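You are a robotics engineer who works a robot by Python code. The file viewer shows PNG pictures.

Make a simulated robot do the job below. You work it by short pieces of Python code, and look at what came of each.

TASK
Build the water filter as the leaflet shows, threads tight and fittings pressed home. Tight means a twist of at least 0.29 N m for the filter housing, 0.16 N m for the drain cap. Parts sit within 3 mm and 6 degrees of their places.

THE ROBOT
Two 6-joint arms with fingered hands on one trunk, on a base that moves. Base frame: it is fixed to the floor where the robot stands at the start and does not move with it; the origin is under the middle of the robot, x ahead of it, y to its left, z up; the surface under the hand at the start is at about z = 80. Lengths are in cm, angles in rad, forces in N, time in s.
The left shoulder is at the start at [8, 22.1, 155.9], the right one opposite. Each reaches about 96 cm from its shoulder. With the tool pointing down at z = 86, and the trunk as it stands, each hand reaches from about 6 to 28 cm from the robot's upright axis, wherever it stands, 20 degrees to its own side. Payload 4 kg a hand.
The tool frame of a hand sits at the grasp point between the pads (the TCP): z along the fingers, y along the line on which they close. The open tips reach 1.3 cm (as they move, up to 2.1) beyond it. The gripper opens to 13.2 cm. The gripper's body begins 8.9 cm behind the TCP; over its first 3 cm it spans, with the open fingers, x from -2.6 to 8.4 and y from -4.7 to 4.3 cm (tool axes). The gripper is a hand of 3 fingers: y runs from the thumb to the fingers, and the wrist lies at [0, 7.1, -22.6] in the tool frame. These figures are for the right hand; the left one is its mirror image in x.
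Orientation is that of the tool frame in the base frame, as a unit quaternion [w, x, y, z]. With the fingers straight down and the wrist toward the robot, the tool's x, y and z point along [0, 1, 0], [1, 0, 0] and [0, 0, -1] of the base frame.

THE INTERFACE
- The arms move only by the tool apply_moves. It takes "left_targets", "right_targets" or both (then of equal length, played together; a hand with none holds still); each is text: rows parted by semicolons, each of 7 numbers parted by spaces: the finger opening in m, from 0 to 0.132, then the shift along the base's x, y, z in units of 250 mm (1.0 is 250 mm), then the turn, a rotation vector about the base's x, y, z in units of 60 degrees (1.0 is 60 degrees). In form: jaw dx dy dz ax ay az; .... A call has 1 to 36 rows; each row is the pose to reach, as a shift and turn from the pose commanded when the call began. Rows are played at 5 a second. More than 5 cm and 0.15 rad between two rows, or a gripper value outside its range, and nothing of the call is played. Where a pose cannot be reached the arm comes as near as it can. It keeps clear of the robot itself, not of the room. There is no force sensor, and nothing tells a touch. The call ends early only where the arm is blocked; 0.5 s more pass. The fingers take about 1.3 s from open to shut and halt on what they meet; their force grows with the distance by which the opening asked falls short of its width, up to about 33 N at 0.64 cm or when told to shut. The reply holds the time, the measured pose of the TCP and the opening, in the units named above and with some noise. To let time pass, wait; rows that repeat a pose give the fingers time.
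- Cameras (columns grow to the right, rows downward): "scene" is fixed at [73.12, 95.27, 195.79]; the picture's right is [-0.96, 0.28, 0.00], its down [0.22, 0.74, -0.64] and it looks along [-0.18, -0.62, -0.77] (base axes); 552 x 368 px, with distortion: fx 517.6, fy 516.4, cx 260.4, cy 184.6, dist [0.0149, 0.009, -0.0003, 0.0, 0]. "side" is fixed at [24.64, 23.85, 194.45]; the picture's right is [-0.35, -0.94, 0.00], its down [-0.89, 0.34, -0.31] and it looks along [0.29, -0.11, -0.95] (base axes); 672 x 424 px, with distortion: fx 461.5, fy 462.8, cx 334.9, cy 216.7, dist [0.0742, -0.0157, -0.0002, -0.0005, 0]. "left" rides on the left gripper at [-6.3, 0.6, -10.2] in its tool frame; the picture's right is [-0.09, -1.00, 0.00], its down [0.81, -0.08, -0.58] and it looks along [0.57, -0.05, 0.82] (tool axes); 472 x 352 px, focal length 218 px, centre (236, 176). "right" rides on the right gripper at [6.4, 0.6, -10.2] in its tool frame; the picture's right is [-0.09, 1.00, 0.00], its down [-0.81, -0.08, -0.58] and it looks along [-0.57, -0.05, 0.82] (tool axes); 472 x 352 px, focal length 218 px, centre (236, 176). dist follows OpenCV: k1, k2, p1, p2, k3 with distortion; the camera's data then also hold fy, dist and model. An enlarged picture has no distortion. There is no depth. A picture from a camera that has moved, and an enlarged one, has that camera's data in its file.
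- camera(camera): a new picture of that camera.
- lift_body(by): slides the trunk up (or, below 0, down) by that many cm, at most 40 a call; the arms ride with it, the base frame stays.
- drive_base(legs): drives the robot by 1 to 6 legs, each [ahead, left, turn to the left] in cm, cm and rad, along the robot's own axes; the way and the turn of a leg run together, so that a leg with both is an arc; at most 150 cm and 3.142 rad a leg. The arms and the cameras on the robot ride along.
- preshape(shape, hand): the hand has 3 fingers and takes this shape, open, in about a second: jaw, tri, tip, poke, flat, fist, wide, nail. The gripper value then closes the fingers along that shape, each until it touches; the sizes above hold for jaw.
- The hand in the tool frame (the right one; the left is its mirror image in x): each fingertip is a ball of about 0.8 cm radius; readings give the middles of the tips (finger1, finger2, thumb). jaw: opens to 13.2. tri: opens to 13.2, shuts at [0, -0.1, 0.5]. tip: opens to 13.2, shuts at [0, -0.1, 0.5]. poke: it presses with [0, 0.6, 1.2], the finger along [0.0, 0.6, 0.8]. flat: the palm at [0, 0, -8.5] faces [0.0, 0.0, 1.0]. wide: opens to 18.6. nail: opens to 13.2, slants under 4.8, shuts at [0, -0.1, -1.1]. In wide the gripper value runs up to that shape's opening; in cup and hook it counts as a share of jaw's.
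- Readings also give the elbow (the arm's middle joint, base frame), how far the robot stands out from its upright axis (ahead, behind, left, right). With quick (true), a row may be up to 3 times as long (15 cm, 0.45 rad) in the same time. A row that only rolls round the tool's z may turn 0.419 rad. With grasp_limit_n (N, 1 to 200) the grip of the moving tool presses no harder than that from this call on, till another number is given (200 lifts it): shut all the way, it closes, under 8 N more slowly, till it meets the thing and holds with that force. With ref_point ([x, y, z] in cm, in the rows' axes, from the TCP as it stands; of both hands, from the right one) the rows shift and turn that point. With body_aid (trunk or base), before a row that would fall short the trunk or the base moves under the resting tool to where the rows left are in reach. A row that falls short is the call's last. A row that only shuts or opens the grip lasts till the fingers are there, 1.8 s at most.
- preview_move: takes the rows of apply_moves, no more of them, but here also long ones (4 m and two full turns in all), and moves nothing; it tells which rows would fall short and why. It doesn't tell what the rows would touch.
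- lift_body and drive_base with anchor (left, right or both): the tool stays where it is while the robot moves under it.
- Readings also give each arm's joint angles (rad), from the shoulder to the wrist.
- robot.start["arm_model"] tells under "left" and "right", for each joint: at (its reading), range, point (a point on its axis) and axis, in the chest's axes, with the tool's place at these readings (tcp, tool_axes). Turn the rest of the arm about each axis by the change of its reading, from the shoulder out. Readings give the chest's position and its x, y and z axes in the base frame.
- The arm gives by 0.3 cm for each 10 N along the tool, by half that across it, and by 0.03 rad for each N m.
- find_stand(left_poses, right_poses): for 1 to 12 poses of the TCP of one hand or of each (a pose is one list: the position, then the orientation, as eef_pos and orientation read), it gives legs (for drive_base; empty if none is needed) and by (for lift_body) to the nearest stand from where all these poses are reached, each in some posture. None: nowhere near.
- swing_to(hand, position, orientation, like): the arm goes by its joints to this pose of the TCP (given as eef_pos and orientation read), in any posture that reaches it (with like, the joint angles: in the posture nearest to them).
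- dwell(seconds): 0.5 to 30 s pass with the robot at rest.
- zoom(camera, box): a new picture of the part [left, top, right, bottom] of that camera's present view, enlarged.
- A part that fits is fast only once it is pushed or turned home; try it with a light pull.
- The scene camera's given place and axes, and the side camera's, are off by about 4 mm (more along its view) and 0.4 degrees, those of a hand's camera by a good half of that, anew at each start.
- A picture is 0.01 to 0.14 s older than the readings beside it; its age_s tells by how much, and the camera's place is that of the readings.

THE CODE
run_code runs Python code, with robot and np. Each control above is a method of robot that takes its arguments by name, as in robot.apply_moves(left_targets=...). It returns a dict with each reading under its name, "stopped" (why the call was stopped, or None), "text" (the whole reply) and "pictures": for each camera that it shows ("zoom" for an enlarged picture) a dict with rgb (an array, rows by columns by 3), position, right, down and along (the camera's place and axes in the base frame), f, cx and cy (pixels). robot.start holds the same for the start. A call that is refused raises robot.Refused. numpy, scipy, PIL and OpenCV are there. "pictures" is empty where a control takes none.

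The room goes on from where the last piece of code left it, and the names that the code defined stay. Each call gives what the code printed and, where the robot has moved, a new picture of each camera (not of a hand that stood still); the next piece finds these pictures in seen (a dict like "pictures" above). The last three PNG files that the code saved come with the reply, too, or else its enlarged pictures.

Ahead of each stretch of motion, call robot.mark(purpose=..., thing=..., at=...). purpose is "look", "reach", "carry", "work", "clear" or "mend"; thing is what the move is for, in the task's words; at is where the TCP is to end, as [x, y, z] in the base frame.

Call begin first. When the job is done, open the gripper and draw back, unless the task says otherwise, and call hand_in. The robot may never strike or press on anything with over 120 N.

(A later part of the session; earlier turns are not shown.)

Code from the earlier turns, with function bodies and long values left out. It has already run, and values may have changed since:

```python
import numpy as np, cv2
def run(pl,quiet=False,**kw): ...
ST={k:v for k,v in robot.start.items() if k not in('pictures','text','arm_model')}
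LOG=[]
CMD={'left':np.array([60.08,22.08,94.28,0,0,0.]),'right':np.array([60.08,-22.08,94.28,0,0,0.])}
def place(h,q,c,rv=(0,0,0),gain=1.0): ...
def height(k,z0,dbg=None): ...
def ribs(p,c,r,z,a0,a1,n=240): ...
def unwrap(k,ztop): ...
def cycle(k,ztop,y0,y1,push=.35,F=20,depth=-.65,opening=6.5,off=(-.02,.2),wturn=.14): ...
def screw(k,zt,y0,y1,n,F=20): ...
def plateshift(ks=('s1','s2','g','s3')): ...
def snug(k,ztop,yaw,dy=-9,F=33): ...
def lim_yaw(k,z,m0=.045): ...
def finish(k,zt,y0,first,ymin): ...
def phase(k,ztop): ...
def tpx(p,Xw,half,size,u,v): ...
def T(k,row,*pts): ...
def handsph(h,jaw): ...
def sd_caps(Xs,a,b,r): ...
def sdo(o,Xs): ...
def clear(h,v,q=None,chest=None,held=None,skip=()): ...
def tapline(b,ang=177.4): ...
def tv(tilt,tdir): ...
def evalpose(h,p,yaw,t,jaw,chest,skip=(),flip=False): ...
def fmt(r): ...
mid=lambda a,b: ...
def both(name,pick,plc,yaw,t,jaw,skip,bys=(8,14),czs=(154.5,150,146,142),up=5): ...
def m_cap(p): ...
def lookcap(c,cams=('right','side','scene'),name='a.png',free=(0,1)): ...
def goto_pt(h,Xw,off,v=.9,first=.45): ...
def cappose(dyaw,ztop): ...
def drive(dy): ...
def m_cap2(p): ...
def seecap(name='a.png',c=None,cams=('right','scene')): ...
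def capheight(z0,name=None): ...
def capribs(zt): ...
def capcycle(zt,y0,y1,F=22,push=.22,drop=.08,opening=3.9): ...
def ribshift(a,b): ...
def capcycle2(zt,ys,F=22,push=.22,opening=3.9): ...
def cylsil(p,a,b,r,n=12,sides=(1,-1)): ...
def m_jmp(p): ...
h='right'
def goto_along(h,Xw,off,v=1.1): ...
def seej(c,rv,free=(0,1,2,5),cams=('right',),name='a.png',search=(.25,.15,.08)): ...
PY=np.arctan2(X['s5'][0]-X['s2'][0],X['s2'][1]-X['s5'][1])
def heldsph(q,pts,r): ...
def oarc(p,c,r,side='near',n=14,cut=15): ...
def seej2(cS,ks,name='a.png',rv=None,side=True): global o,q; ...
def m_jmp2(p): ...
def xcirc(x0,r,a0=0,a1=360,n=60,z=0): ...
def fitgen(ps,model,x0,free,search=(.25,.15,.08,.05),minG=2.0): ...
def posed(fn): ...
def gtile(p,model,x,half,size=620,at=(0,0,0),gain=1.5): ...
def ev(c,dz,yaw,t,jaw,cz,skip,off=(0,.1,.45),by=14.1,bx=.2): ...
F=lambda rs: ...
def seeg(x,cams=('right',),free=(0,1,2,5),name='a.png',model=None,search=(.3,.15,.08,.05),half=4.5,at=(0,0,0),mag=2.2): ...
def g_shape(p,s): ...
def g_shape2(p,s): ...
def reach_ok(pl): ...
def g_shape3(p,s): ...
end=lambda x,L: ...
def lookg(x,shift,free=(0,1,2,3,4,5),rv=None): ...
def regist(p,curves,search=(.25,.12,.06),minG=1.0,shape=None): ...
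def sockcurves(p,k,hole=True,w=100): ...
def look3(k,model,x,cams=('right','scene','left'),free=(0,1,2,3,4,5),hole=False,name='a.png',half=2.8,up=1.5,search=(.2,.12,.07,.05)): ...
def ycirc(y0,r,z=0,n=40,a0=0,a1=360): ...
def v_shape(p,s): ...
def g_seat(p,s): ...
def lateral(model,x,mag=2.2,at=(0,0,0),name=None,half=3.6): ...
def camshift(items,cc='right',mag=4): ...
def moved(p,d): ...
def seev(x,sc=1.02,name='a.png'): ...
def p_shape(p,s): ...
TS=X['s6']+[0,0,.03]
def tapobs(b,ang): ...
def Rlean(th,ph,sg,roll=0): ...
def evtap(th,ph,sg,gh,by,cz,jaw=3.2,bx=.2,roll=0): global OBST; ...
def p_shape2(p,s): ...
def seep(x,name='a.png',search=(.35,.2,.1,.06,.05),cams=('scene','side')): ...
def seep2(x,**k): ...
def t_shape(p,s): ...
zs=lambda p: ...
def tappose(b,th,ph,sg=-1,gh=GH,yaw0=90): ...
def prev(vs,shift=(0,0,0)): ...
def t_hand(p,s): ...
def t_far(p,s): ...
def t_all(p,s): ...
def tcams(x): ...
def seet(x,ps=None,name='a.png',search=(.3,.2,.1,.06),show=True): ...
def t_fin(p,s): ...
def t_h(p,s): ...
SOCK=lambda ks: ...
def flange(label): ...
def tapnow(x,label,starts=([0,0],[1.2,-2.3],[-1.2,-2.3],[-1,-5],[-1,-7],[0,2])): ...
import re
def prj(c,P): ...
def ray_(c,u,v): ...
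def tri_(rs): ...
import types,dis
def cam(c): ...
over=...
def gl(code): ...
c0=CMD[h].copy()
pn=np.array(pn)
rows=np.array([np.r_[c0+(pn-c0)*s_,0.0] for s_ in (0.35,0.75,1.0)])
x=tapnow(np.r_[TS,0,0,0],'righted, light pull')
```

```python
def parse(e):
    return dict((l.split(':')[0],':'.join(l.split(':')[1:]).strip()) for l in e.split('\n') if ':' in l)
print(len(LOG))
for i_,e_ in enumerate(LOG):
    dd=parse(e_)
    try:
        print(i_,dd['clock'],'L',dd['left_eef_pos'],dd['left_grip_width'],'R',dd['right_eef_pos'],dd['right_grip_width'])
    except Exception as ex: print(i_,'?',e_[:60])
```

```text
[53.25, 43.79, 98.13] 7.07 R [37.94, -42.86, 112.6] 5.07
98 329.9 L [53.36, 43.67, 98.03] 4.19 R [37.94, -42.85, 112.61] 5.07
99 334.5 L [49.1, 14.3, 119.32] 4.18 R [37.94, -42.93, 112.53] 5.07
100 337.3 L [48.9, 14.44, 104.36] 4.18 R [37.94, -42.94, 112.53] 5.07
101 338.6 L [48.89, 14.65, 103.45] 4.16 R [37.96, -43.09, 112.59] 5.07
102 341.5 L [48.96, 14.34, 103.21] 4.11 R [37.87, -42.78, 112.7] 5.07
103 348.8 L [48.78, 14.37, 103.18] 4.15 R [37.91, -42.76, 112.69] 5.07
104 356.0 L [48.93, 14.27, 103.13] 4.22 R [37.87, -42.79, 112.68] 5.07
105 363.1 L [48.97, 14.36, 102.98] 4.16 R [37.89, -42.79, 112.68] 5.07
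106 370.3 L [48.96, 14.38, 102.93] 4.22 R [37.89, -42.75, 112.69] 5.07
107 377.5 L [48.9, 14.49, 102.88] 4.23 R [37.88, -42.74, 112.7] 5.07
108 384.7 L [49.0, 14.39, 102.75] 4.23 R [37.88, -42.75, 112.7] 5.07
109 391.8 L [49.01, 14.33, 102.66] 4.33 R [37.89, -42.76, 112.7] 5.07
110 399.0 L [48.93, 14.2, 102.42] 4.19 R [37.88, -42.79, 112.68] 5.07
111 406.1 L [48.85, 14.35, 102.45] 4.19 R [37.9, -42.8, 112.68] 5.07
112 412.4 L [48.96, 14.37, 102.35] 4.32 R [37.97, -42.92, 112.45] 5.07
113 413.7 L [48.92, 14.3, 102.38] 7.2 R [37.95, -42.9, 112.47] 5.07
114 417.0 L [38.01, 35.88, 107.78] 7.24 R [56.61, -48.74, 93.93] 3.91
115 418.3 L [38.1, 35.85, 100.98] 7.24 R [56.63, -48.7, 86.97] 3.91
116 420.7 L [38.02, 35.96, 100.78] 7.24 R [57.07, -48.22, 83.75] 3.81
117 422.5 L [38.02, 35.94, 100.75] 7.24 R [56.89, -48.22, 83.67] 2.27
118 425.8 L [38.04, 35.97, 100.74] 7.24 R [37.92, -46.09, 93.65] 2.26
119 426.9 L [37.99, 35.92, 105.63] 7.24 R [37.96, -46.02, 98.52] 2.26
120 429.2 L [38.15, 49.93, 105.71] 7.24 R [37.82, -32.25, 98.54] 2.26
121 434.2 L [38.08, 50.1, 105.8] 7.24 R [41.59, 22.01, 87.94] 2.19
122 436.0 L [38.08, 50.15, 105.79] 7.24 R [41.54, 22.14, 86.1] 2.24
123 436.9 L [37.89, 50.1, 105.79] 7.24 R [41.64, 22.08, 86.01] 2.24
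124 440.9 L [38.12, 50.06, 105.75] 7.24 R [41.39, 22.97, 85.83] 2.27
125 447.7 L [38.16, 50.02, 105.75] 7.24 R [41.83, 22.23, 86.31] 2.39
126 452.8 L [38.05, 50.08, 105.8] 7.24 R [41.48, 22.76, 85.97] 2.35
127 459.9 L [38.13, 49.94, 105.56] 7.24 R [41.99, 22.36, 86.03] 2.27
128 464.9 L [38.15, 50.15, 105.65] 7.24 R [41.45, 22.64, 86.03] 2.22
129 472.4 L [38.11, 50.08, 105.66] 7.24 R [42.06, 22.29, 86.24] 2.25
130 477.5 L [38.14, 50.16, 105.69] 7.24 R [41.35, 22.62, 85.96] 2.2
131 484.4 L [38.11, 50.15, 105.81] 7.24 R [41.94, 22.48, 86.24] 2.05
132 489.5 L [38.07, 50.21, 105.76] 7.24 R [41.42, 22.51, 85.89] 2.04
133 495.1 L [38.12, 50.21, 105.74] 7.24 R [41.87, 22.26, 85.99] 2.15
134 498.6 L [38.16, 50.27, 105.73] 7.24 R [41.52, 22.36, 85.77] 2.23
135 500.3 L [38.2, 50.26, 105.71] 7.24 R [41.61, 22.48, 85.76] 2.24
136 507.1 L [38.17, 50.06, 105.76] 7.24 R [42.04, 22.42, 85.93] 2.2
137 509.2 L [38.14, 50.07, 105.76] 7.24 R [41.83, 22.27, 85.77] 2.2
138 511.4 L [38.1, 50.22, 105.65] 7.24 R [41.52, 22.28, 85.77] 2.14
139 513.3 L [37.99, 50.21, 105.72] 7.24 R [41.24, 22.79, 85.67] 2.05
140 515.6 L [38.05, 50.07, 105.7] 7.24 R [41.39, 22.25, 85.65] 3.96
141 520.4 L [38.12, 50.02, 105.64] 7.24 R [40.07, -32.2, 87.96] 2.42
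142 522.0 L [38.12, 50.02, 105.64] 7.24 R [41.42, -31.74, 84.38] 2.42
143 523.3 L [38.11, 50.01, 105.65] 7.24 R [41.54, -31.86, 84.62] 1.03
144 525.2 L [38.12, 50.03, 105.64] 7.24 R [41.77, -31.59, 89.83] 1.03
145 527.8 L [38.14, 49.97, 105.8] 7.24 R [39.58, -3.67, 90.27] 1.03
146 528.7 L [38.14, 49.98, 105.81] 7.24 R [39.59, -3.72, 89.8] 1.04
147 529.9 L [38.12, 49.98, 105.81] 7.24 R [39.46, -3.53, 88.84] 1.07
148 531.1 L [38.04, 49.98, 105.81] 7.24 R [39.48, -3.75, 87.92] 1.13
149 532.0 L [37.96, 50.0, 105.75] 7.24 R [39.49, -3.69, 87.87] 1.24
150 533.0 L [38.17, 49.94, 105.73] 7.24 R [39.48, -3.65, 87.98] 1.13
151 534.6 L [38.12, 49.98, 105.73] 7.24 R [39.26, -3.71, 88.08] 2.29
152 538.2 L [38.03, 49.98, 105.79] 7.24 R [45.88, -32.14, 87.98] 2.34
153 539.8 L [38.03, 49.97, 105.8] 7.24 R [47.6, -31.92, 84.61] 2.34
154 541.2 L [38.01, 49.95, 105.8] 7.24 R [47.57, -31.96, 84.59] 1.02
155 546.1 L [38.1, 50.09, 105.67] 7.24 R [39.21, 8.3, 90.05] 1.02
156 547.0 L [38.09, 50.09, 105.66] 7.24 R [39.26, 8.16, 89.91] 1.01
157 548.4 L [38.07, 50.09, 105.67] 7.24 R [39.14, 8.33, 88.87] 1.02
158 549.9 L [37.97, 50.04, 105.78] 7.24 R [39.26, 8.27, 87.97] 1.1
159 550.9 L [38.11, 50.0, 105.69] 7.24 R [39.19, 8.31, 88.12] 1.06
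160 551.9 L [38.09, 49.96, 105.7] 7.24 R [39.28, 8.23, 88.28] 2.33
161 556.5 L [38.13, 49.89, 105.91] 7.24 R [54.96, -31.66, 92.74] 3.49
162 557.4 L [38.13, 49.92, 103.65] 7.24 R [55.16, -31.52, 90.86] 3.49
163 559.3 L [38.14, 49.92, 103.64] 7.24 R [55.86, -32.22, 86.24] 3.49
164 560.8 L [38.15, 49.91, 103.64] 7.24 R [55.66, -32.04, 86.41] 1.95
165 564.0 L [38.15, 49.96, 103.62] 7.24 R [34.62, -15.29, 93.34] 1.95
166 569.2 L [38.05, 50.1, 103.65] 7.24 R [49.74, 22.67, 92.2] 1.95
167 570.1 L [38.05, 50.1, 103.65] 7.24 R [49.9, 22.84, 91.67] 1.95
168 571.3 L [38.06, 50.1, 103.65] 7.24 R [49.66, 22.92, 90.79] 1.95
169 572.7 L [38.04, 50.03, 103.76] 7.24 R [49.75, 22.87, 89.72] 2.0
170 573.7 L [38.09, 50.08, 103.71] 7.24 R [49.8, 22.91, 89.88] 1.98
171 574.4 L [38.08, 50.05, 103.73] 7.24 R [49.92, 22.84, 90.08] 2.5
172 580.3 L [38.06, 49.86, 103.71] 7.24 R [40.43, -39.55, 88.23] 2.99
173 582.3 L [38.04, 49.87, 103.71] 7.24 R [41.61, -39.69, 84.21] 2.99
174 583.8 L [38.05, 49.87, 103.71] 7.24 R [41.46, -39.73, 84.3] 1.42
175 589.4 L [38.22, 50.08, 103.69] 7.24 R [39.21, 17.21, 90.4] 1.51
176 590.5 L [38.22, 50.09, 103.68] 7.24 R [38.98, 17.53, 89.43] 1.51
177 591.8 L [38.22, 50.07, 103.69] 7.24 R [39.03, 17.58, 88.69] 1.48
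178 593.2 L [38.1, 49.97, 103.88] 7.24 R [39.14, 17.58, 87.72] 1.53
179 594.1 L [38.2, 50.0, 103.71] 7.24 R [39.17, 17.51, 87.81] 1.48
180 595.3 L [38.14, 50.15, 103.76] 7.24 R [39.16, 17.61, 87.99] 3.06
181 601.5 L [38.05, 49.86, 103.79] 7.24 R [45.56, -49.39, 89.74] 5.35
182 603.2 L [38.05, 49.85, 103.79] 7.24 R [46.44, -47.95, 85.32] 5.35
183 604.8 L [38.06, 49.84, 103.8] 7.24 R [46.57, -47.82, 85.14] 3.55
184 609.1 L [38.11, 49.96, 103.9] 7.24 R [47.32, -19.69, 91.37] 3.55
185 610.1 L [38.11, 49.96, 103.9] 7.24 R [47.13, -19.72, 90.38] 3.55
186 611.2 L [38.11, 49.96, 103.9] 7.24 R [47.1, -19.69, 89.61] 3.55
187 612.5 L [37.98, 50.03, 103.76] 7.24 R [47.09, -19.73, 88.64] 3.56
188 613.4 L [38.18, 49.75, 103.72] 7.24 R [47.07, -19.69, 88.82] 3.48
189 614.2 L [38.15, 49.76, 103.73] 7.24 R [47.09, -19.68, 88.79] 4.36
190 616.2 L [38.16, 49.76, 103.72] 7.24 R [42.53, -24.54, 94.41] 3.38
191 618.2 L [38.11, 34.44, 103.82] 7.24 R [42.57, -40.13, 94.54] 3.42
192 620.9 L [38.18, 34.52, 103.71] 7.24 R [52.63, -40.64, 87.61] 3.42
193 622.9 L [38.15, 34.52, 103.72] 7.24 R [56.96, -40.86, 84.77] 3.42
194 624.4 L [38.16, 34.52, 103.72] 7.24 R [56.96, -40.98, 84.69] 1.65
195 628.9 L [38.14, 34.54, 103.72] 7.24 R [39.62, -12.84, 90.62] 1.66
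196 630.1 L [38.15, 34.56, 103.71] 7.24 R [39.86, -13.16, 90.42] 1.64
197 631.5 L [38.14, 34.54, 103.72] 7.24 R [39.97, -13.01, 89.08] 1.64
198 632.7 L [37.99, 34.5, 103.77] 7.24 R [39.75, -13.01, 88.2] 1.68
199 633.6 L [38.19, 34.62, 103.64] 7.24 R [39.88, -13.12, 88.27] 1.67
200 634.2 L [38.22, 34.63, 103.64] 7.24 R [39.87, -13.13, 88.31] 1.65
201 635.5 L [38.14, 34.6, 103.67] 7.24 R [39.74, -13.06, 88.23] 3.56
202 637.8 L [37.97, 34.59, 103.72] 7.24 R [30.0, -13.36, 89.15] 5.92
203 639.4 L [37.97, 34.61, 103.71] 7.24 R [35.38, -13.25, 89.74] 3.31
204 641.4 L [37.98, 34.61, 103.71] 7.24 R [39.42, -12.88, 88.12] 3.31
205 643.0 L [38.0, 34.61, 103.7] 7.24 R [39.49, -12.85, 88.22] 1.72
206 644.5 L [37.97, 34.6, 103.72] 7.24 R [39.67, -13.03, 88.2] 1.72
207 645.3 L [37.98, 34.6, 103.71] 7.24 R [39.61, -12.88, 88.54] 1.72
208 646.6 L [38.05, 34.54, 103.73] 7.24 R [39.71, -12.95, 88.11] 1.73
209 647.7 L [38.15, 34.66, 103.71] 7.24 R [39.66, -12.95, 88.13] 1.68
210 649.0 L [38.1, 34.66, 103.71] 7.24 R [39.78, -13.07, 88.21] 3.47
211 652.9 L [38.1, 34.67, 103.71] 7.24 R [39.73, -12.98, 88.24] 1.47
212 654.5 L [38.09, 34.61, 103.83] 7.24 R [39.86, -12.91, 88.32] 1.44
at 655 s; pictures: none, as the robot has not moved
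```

```python
for i_,e_ in enumerate(LOG[:72]):
    dd=parse(e_)
    try:
        print(i_,dd['clock'],'L',dd['left_eef_pos'],dd['left_grip_width'],'R',dd['right_eef_pos'],dd['right_grip_width'])
    except Exception as ex: print(i_,'?',e_[:60])
```

```text
0 5.8 L [60.76, 13.28, 94.5] 10.73 R [60.89, -12.72, 94.71] 10.68
1 7.3 L [60.81, 13.25, 87.59] 10.73 R [60.82, -12.62, 87.75] 10.68
2 9.2 L [61.92, 13.43, 82.08] 10.73 R [61.87, -12.67, 81.73] 10.68
3 10.6 L [61.92, 13.44, 82.06] 8.67 R [61.86, -12.68, 81.71] 8.75
4 13.4 L [48.92, 14.29, 86.82] 8.64 R [49.02, -9.62, 86.58] 8.7
5 14.8 L [48.76, 14.5, 85.5] 8.64 R [49.32, -9.75, 85.63] 8.69
6 15.9 L [48.73, 14.51, 85.33] 10.71 R [49.34, -9.72, 85.65] 10.65
7 20.4 L [61.81, 0.29, 81.81] 10.72 R [37.92, -42.91, 102.9] 5.07
8 21.8 L [61.85, 0.31, 81.81] 8.65 R [37.91, -43.05, 103.02] 5.07
9 24.4 L [48.99, 2.58, 87.09] 8.58 R [37.92, -43.03, 103.03] 5.07
10 26.2 L [49.11, 2.57, 85.42] 8.59 R [37.9, -43.02, 103.04] 5.07
11 27.9 L [49.09, 2.4, 85.3] 10.92 R [37.88, -43.03, 103.04] 5.07
12 32.4 L [50.05, 31.89, 90.92] 8.48 R [37.9, -42.83, 103.04] 5.07
13 34.5 L [50.03, 31.87, 90.9] 4.84 R [37.9, -42.83, 103.04] 5.07
14 35.5 L [50.03, 31.85, 90.91] 9.6 R [37.9, -42.84, 103.03] 5.07
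15 36.9 L [52.6, 31.55, 90.68] 9.7 R [37.9, -42.84, 103.04] 5.07
16 38.4 L [52.63, 31.55, 90.68] 5.16 R [37.91, -42.83, 103.04] 5.07
17 43.9 L [49.39, -9.4, 98.89] 5.08 R [37.86, -42.94, 102.9] 5.07
18 45.7 L [49.3, -9.32, 96.14] 5.08 R [37.84, -42.94, 102.91] 5.07
19 47.1 L [49.25, -9.23, 95.94] 8.72 R [37.85, -42.94, 102.9] 5.07
20 52.2 L [71.63, 30.46, 95.31] 8.75 R [37.81, -43.06, 103.01] 5.07
21 54.1 L [71.52, 30.51, 90.71] 8.75 R [37.8, -43.06, 103.01] 5.07
22 55.8 L [71.53, 30.53, 90.69] 5.16 R [37.82, -43.05, 103.01] 5.07
23 60.6 L [49.17, 2.51, 99.0] 5.14 R [37.82, -43.11, 102.99] 5.07
24 62.3 L [49.09, 2.37, 96.25] 5.14 R [37.98, -42.91, 103.01] 5.07
25 63.7 L [49.04, 2.39, 95.88] 8.74 R [37.99, -42.89, 103.01] 5.07
26 67.1 L [60.42, 29.96, 95.16] 8.75 R [37.92, -42.93, 103.04] 5.07
27 68.8 L [60.67, 29.83, 90.86] 8.75 R [37.91, -42.94, 103.04] 5.07
28 70.2 L [60.7, 29.84, 90.85] 5.12 R [37.92, -42.94, 103.04] 5.07
29 73.5 L [48.86, 14.42, 98.98] 5.14 R [37.91, -42.97, 103.04] 5.07
30 75.1 L [49.1, 14.33, 96.07] 5.14 R [37.88, -42.97, 103.05] 5.07
31 76.4 L [49.03, 14.62, 95.9] 8.26 R [37.91, -42.97, 103.03] 5.07
32 79.7 L [41.89, 32.92, 85.76] 3.6 R [37.91, -42.94, 103.05] 5.07
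33 81.2 L [42.09, 33.29, 83.19] 3.61 R [37.9, -42.94, 103.04] 5.07
34 82.4 L [42.07, 33.25, 83.18] 1.66 R [37.9, -42.95, 103.04] 5.07
35 83.9 L [41.99, 33.16, 83.26] 2.86 R [37.92, -42.95, 103.03] 5.07
36 84.8 L [41.79, 33.12, 83.3] 2.65 R [37.9, -42.93, 103.05] 5.07
37 86.0 L [41.79, 33.11, 83.31] 1.09 R [37.91, -42.94, 103.05] 5.07
38 90.8 L [49.57, -9.36, 102.02] 0.98 R [38.01, -42.91, 102.98] 5.07
39 92.8 L [49.56, -9.4, 99.71] 1.04 R [37.98, -42.9, 102.98] 5.07
40 94.0 L [49.47, -9.18, 99.75] 3.12 R [38.01, -42.91, 102.99] 5.07
41 99.0 L [41.87, 41.8, 85.59] 2.78 R [37.84, -42.92, 102.99] 5.07
42 101.3 L [41.91, 41.42, 83.19] 2.79 R [37.84, -42.94, 102.99] 5.07
43 102.6 L [41.87, 41.38, 82.99] 2.16 R [37.83, -42.93, 102.99] 5.07
44 107.0 L [49.61, 2.41, 101.62] 2.15 R [38.06, -43.04, 102.93] 5.07
45 108.6 L [49.51, 2.64, 99.5] 2.19 R [37.9, -43.0, 103.04] 5.07
46 109.5 L [49.45, 2.58, 99.58] 2.85 R [37.98, -43.0, 102.9] 5.07
47 114.4 L [40.07, 49.31, 85.62] 2.37 R [37.96, -42.91, 103.03] 5.07
48 115.8 L [39.83, 49.35, 83.38] 2.37 R [37.97, -42.92, 103.03] 5.07
49 117.1 L [39.83, 49.34, 83.36] 0.97 R [37.97, -42.92, 103.03] 5.07
50 121.1 L [49.16, 14.65, 102.03] 0.92 R [37.99, -42.96, 102.9] 5.07
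51 123.0 L [49.25, 14.53, 99.58] 0.99 R [37.94, -42.99, 102.9] 5.07
52 123.9 L [49.29, 14.49, 99.57] 2.79 R [37.99, -42.98, 102.9] 5.07
53 128.7 L [80.34, 39.87, 111.67] 7.43 R [37.9, -42.85, 102.99] 5.07
54 130.4 L [80.4, 39.91, 101.75] 7.43 R [37.89, -43.0, 93.07] 5.07
55 131.9 L [80.27, 39.81, 97.96] 7.43 R [37.99, -42.84, 92.87] 5.07
56 133.5 L [80.28, 39.83, 98.05] 4.29 R [38.0, -42.83, 92.87] 5.07
57 136.4 L [80.22, 39.98, 117.55] 4.26 R [37.97, -42.86, 112.5] 5.07
58 141.9 L [49.52, -9.67, 119.43] 4.21 R [37.99, -43.01, 112.53] 5.07
59 144.9 L [49.23, -9.36, 104.23] 4.19 R [37.98, -42.99, 112.54] 5.07
60 146.2 L [49.03, -9.54, 103.31] 4.22 R [37.96, -43.03, 112.56] 5.07
61 149.3 L [49.4, -9.58, 103.24] 4.22 R [37.93, -42.81, 112.64] 5.07
62 150.6 L [49.33, -9.71, 103.47] 6.43 R [37.95, -42.95, 112.56] 5.07
63 153.7 L [49.38, -9.54, 103.6] 6.44 R [37.95, -42.95, 112.55] 5.07
64 155.0 L [49.39, -9.37, 103.48] 4.31 R [38.0, -42.95, 112.54] 5.07
65 158.3 L [49.54, -9.71, 103.32] 4.31 R [37.93, -42.97, 112.56] 5.07
66 166.1 L [49.41, -9.73, 103.16] 4.28 R [37.98, -42.92, 112.54] 5.07
67 173.8 L [49.43, -9.63, 102.93] 4.2 R [37.92, -42.94, 112.56] 5.07
68 181.6 L [49.35, -9.77, 102.95] 4.21 R [37.93, -42.94, 112.56] 5.07
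69 189.6 L [49.49, -9.73, 102.74] 4.2 R [37.96, -42.91, 112.56] 5.07
70 197.6 L [49.31, -9.67, 102.65] 4.16 R [37.95, -42.91, 112.56] 5.07
71 205.5 L [49.47, -9.73, 102.62] 4.16 R [37.93, -42.91, 112.58] 5.07
at 655 s; pictures: none, as the robot has not moved
```

```python
import linecache
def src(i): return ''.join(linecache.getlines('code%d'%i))
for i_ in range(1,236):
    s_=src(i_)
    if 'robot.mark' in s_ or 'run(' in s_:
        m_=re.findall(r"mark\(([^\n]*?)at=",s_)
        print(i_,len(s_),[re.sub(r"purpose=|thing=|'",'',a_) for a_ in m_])
```

```text
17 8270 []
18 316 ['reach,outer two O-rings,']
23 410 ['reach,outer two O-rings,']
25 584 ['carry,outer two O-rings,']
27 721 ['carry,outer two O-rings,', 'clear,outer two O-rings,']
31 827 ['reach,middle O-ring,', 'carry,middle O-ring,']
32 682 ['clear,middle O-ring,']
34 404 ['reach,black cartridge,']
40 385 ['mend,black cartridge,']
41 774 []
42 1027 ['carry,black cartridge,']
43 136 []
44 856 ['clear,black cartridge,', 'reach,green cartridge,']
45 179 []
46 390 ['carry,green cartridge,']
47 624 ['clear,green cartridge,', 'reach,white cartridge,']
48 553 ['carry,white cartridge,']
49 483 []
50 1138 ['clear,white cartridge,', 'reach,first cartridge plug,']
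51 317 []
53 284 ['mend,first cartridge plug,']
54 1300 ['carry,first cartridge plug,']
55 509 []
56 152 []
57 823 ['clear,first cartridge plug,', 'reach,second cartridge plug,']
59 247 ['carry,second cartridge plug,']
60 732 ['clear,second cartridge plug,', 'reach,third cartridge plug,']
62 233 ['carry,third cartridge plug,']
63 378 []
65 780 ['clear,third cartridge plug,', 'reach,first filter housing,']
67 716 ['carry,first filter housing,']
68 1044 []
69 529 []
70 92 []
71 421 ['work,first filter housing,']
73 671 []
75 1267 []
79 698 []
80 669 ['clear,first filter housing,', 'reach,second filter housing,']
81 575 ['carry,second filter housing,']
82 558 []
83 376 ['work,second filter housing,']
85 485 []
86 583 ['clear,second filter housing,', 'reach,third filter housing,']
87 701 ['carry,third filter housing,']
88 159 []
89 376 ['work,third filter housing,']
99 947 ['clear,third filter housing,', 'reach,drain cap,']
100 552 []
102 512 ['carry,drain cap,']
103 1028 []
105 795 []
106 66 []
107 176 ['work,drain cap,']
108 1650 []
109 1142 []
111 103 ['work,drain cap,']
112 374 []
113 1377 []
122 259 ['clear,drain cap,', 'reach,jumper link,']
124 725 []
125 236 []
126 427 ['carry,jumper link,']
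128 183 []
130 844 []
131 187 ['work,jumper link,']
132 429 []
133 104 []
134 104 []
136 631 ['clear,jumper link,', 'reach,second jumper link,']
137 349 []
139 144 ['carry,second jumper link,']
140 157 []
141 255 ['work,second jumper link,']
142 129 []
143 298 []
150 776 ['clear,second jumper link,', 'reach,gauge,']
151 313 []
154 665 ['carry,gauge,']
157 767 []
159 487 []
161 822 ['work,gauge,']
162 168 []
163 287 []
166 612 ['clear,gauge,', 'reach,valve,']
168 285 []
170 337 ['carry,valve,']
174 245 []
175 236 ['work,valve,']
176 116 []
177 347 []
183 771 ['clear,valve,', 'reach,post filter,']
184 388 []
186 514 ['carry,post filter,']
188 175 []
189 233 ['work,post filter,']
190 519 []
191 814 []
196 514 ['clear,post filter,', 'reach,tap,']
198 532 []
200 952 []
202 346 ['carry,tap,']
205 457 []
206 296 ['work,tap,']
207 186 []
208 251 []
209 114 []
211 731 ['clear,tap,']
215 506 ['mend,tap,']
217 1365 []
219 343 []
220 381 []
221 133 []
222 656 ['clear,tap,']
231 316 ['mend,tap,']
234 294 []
at 655 s; pictures: none, as the robot has not moved
```

```python
robot.mark(purpose='mend',thing='tap',at=[39.9,-13.0,88.2])
pn=np.array(place(h,x[:6],TS+[-0.03,0,-0.10],(0,0,x[5])))
c0=CMD[h].copy(); FLUSH=pn.copy()
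def pressF(F): return FLUSH+np.r_[0.0065*F,0,-0.02*F,0,0,0]
rows=np.array([np.r_[c0+(pn-c0)*.6,0.0],np.r_[pn,0.0],np.r_[pressF(5),0.0]])
run({h:rows},quiet=True,grasp_limit_n=12)
x=tapnow(np.r_[TS,0,0,0],'5 N',starts=([0,0],[0,-1.5],[0,1.5],[1,0]))
print(CMD[h],ST['right_eef_pos'],ST['right_grip_width'],ST['left_eef_pos'])
```

```text
5 N base [-0.01  0.02 -0.05] rot [-0.75 -0.36  0.12] 149.5 [149.5, 149.5, 149.4, 127.3] true-cmd [0.   0.16 0.15] err [ 0.05  0.1  -0.01 -0.28 -0.09  0.3 ] [[1.24, 1.76, 0.5], [-1.17, 1.29, 0.52], [-0.05, -1.37, 0.29]]
[ 40.05 -13.04  88.04  98.61   8.82 -59.16] [40.1, -12.94, 88.03] 1.54 [38.07, 34.62, 103.84]
at 655 s; pictures: scene, side, a.png, b.png
```

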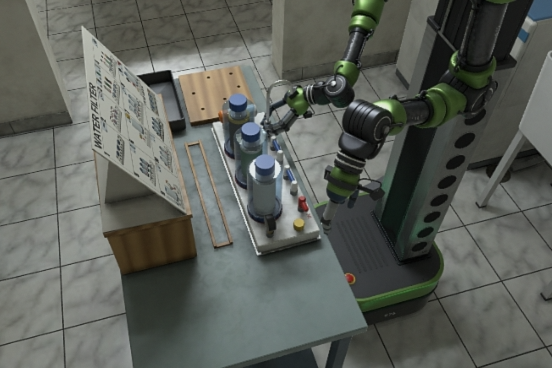

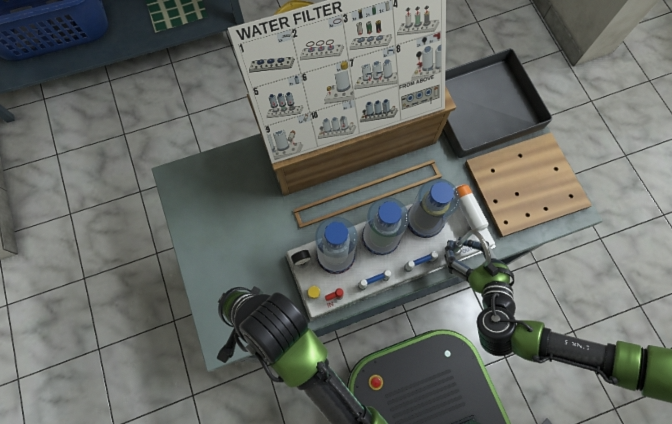

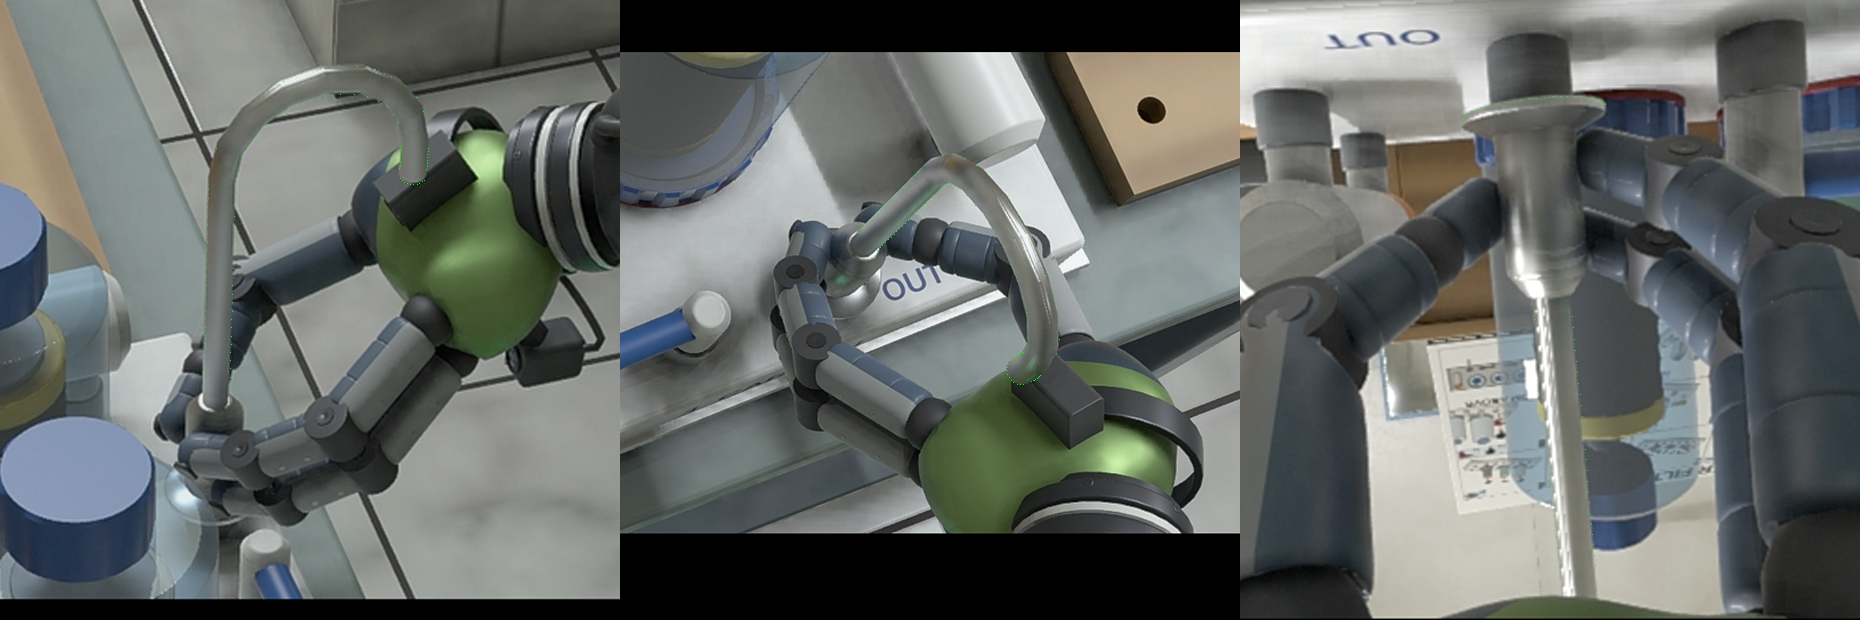

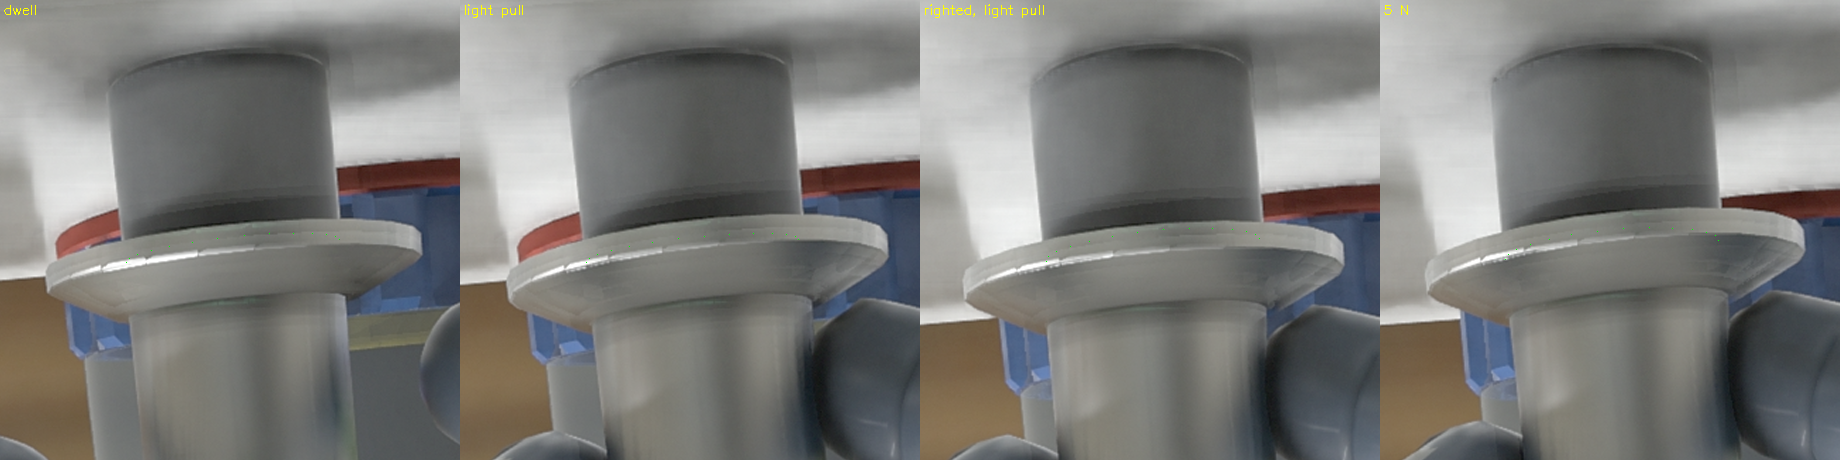

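```python
run({h:np.array([np.r_[pressF(10),0.0]])},quiet=True)
x=tapnow(np.r_[TS,0,0,0],'10 N',starts=([0,0],[0,-1.5],[0,1.5],[1,0]))
print(CMD[h],ST['right_eef_pos'],ST['right_grip_width'],ST['left_eef_pos'])
```

```text
10 N base [-0.01 -0.   -0.05] rot [-0.82 -0.28  0.23] 148.5 [148.5, 148.5, 148.5, 125.9] true-cmd [-0.03  0.16  0.24] err [ 0.03  0.1   0.09 -0.28 -0.09  0.3 ] [[1.24, 1.76, 0.5], [-1.17, 1.29, 0.52], [-0.05, -1.37, 0.29]]
[ 40.08 -13.04  87.94  98.61   8.82 -59.16] [40.11, -12.94, 88.03] 1.54 [38.07, 34.61, 103.84]
at 656 s; pictures: scene, side, a.png, b.png
```

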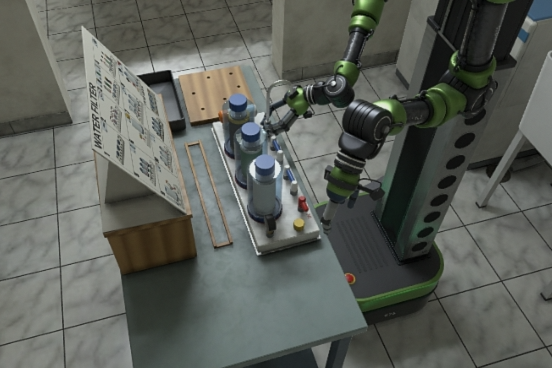

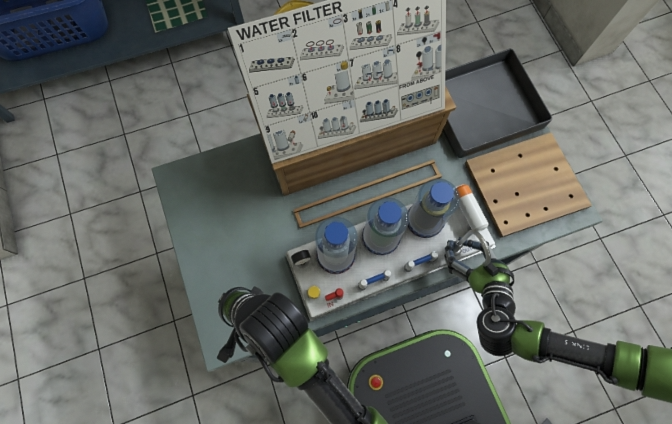

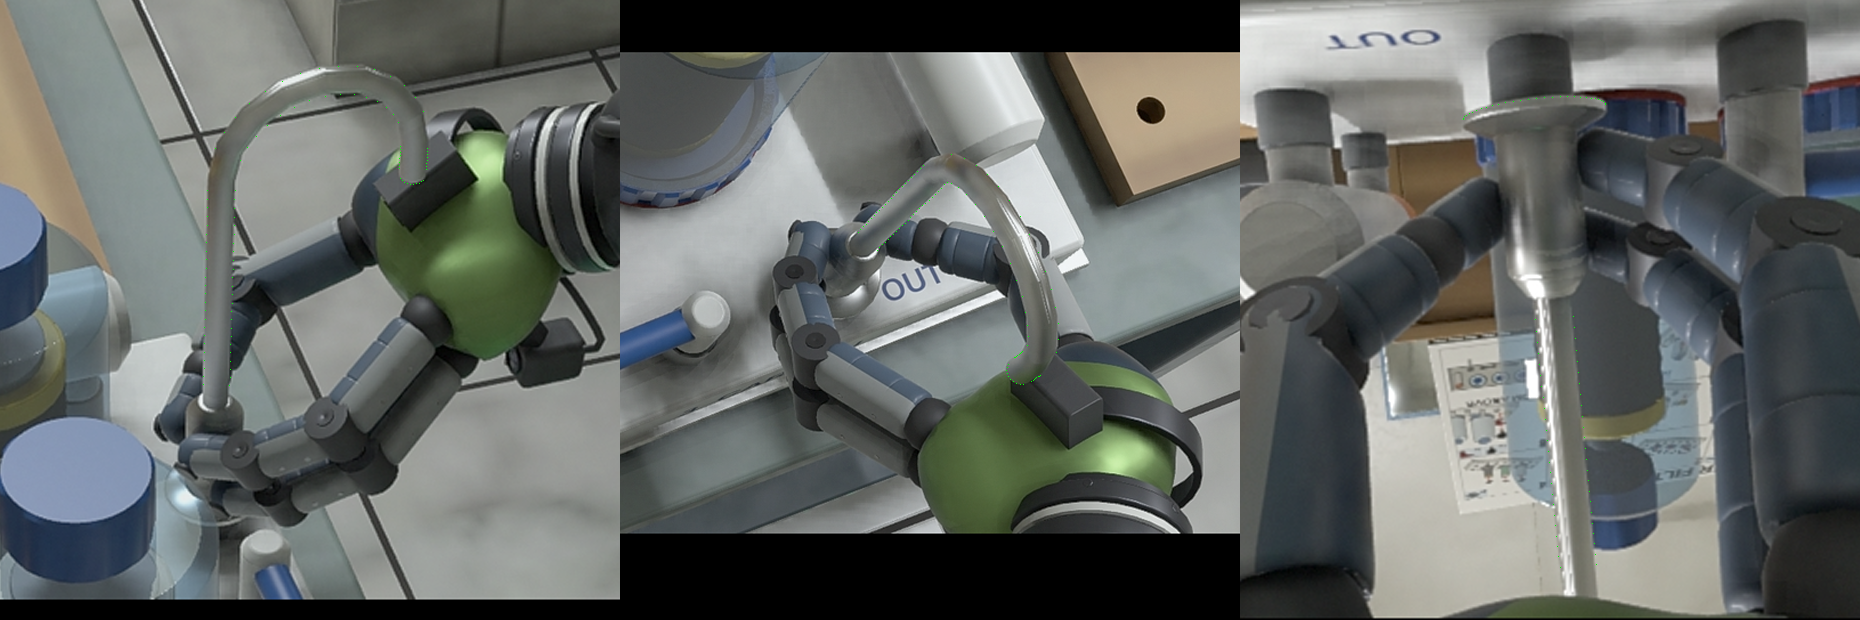

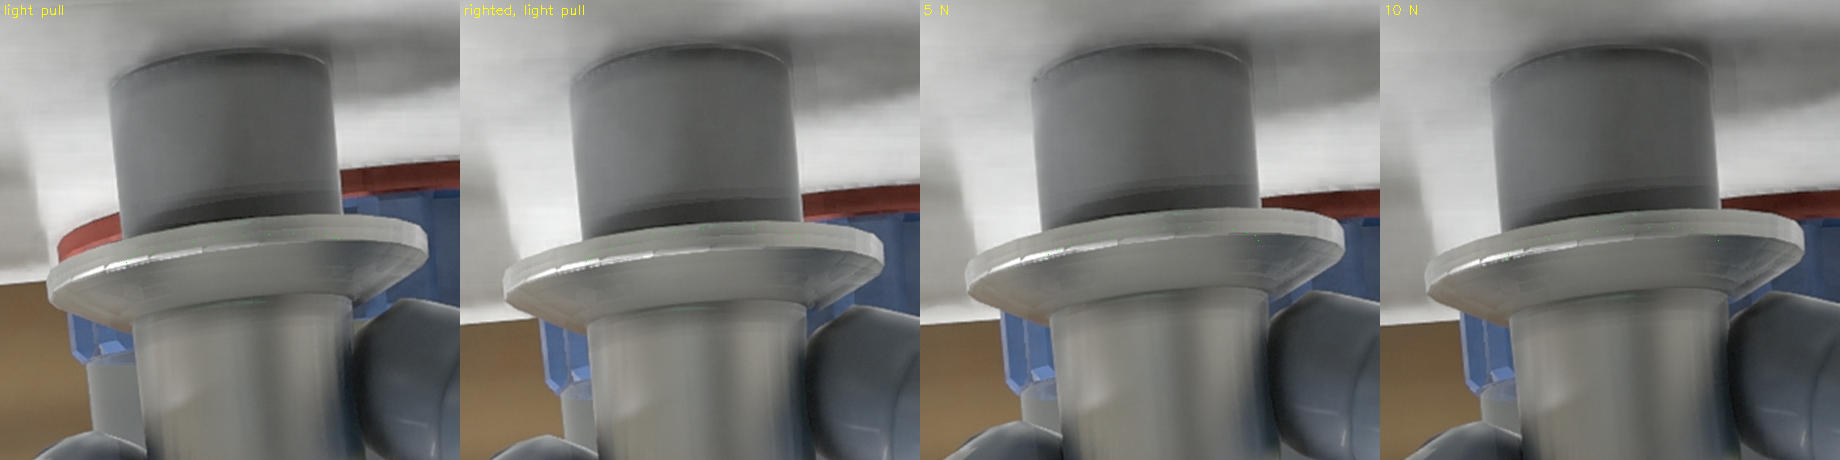

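```python
run({h:np.array([np.r_[pressF(17),0.0]])},quiet=True)
x=tapnow(np.r_[TS,0,0,0],'17 N',starts=([0,0],[0,-1.5],[0,1.5],[1,0]))
print(CMD[h],ST['right_eef_pos'],ST['right_grip_width'],ST['left_eef_pos'],ST['right_joint angles'])
```

```text
17 N base [-0.03  0.01 -0.12] rot [0.25 0.05 0.29] 143.0 [143.0, 143.0, 143.0, 143.0] true-cmd [-0.09  0.17  0.23] err [-0.04  0.1   0.19 -0.41 -0.14  0.13] [[1.24, 1.76, 0.5], [-1.13, 1.32, 0.4], [-0.07, -1.46, 0.31]]
[ 40.13 -13.04  87.8   98.61   8.82 -59.16] [40.09, -12.94, 87.99] 1.49 [38.04, 34.59, 103.86] [-0.894, -0.374, 0.0, 1.478, -1.23, -1.351, 0.059]
at 656 s; pictures: scene, side, a.png, b.png
```

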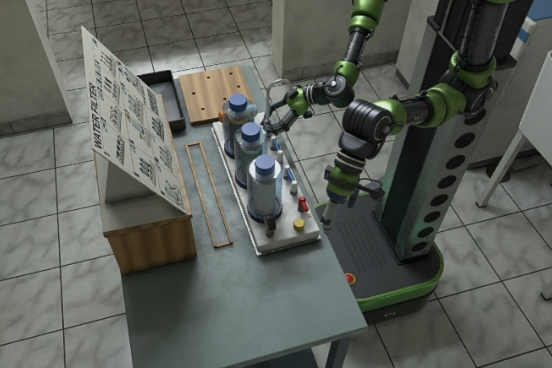

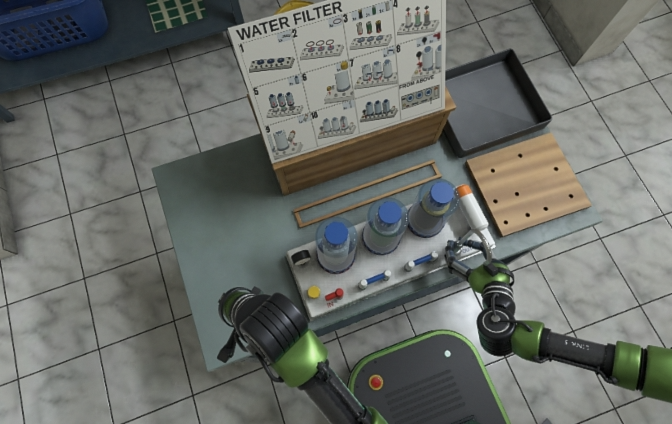

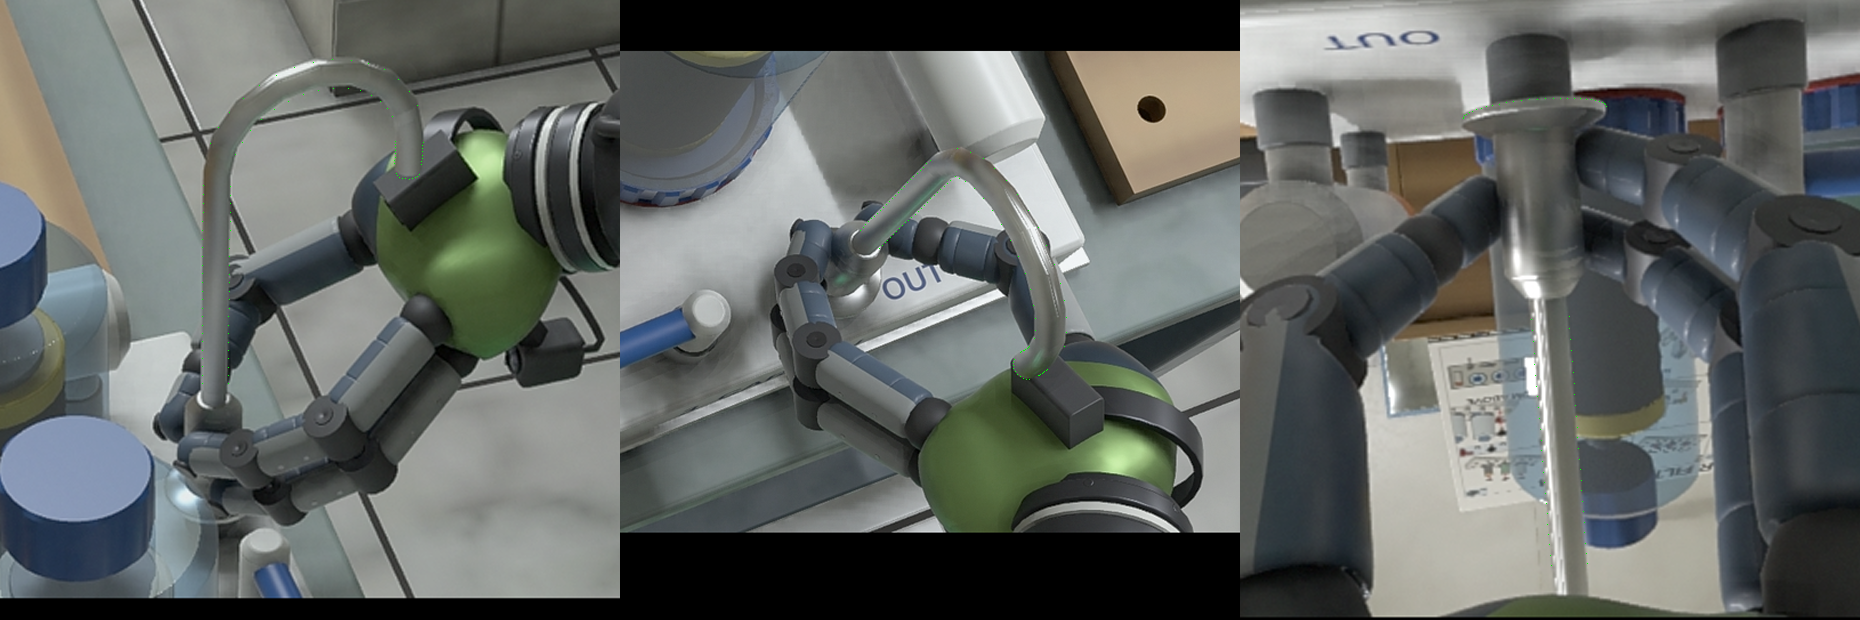

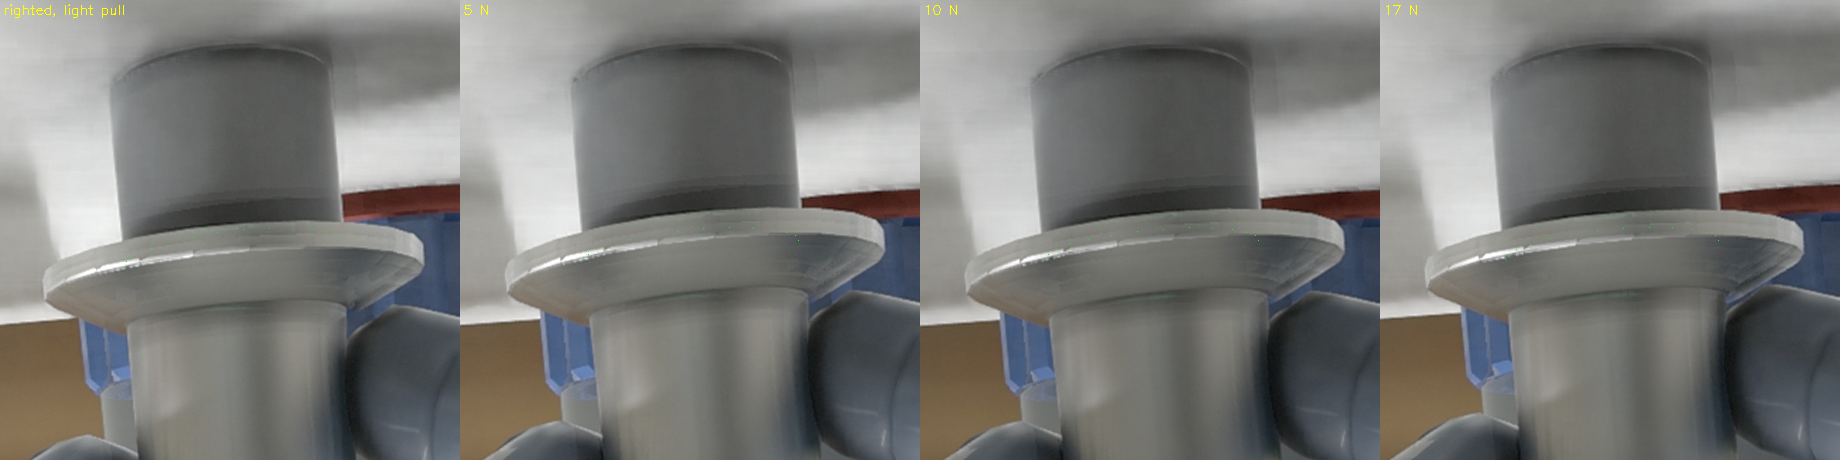

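```python
robot.mark(purpose='clear',thing='tap',at=[40.0,-13.0,88.1])
c0=CMD[h].copy()
run({h:np.array([np.r_[c0,3.6]])},quiet=True)
x=tapnow(np.r_[TS,0,0,0],'let go 12 N',starts=([0,0],[1.2,-2.3],[0,1.5],[-1,-2]))
print(CMD[h],ST['right_eef_pos'],ST['right_grip_width'],ST['left_eef_pos'],ST['right_joint angles'])
```

```text
let go 12 N base [-0.03  0.02 -0.06] rot [0.24 0.06 0.24] 144.1 [144.0, 91.2, 144.1, 132.2] true-cmd [-0.02  0.19  0.08] err [ 0.09  0.16  0.11 -0.27 -0.07  0.14] [[1.21, 2.69, 0.49], [-1.16, 2.54, 0.48], [-0.05, -2.7, 0.29]]
[ 40.13 -13.04  87.8   98.61   8.82 -59.16] [40.22, -12.88, 87.91] 3.68 [38.12, 34.62, 103.84] [-0.89, -0.37, 0.0, 1.47, -1.234, -1.346, 0.059]
at 658 s; pictures: scene, right, side, a.png, b.png
```

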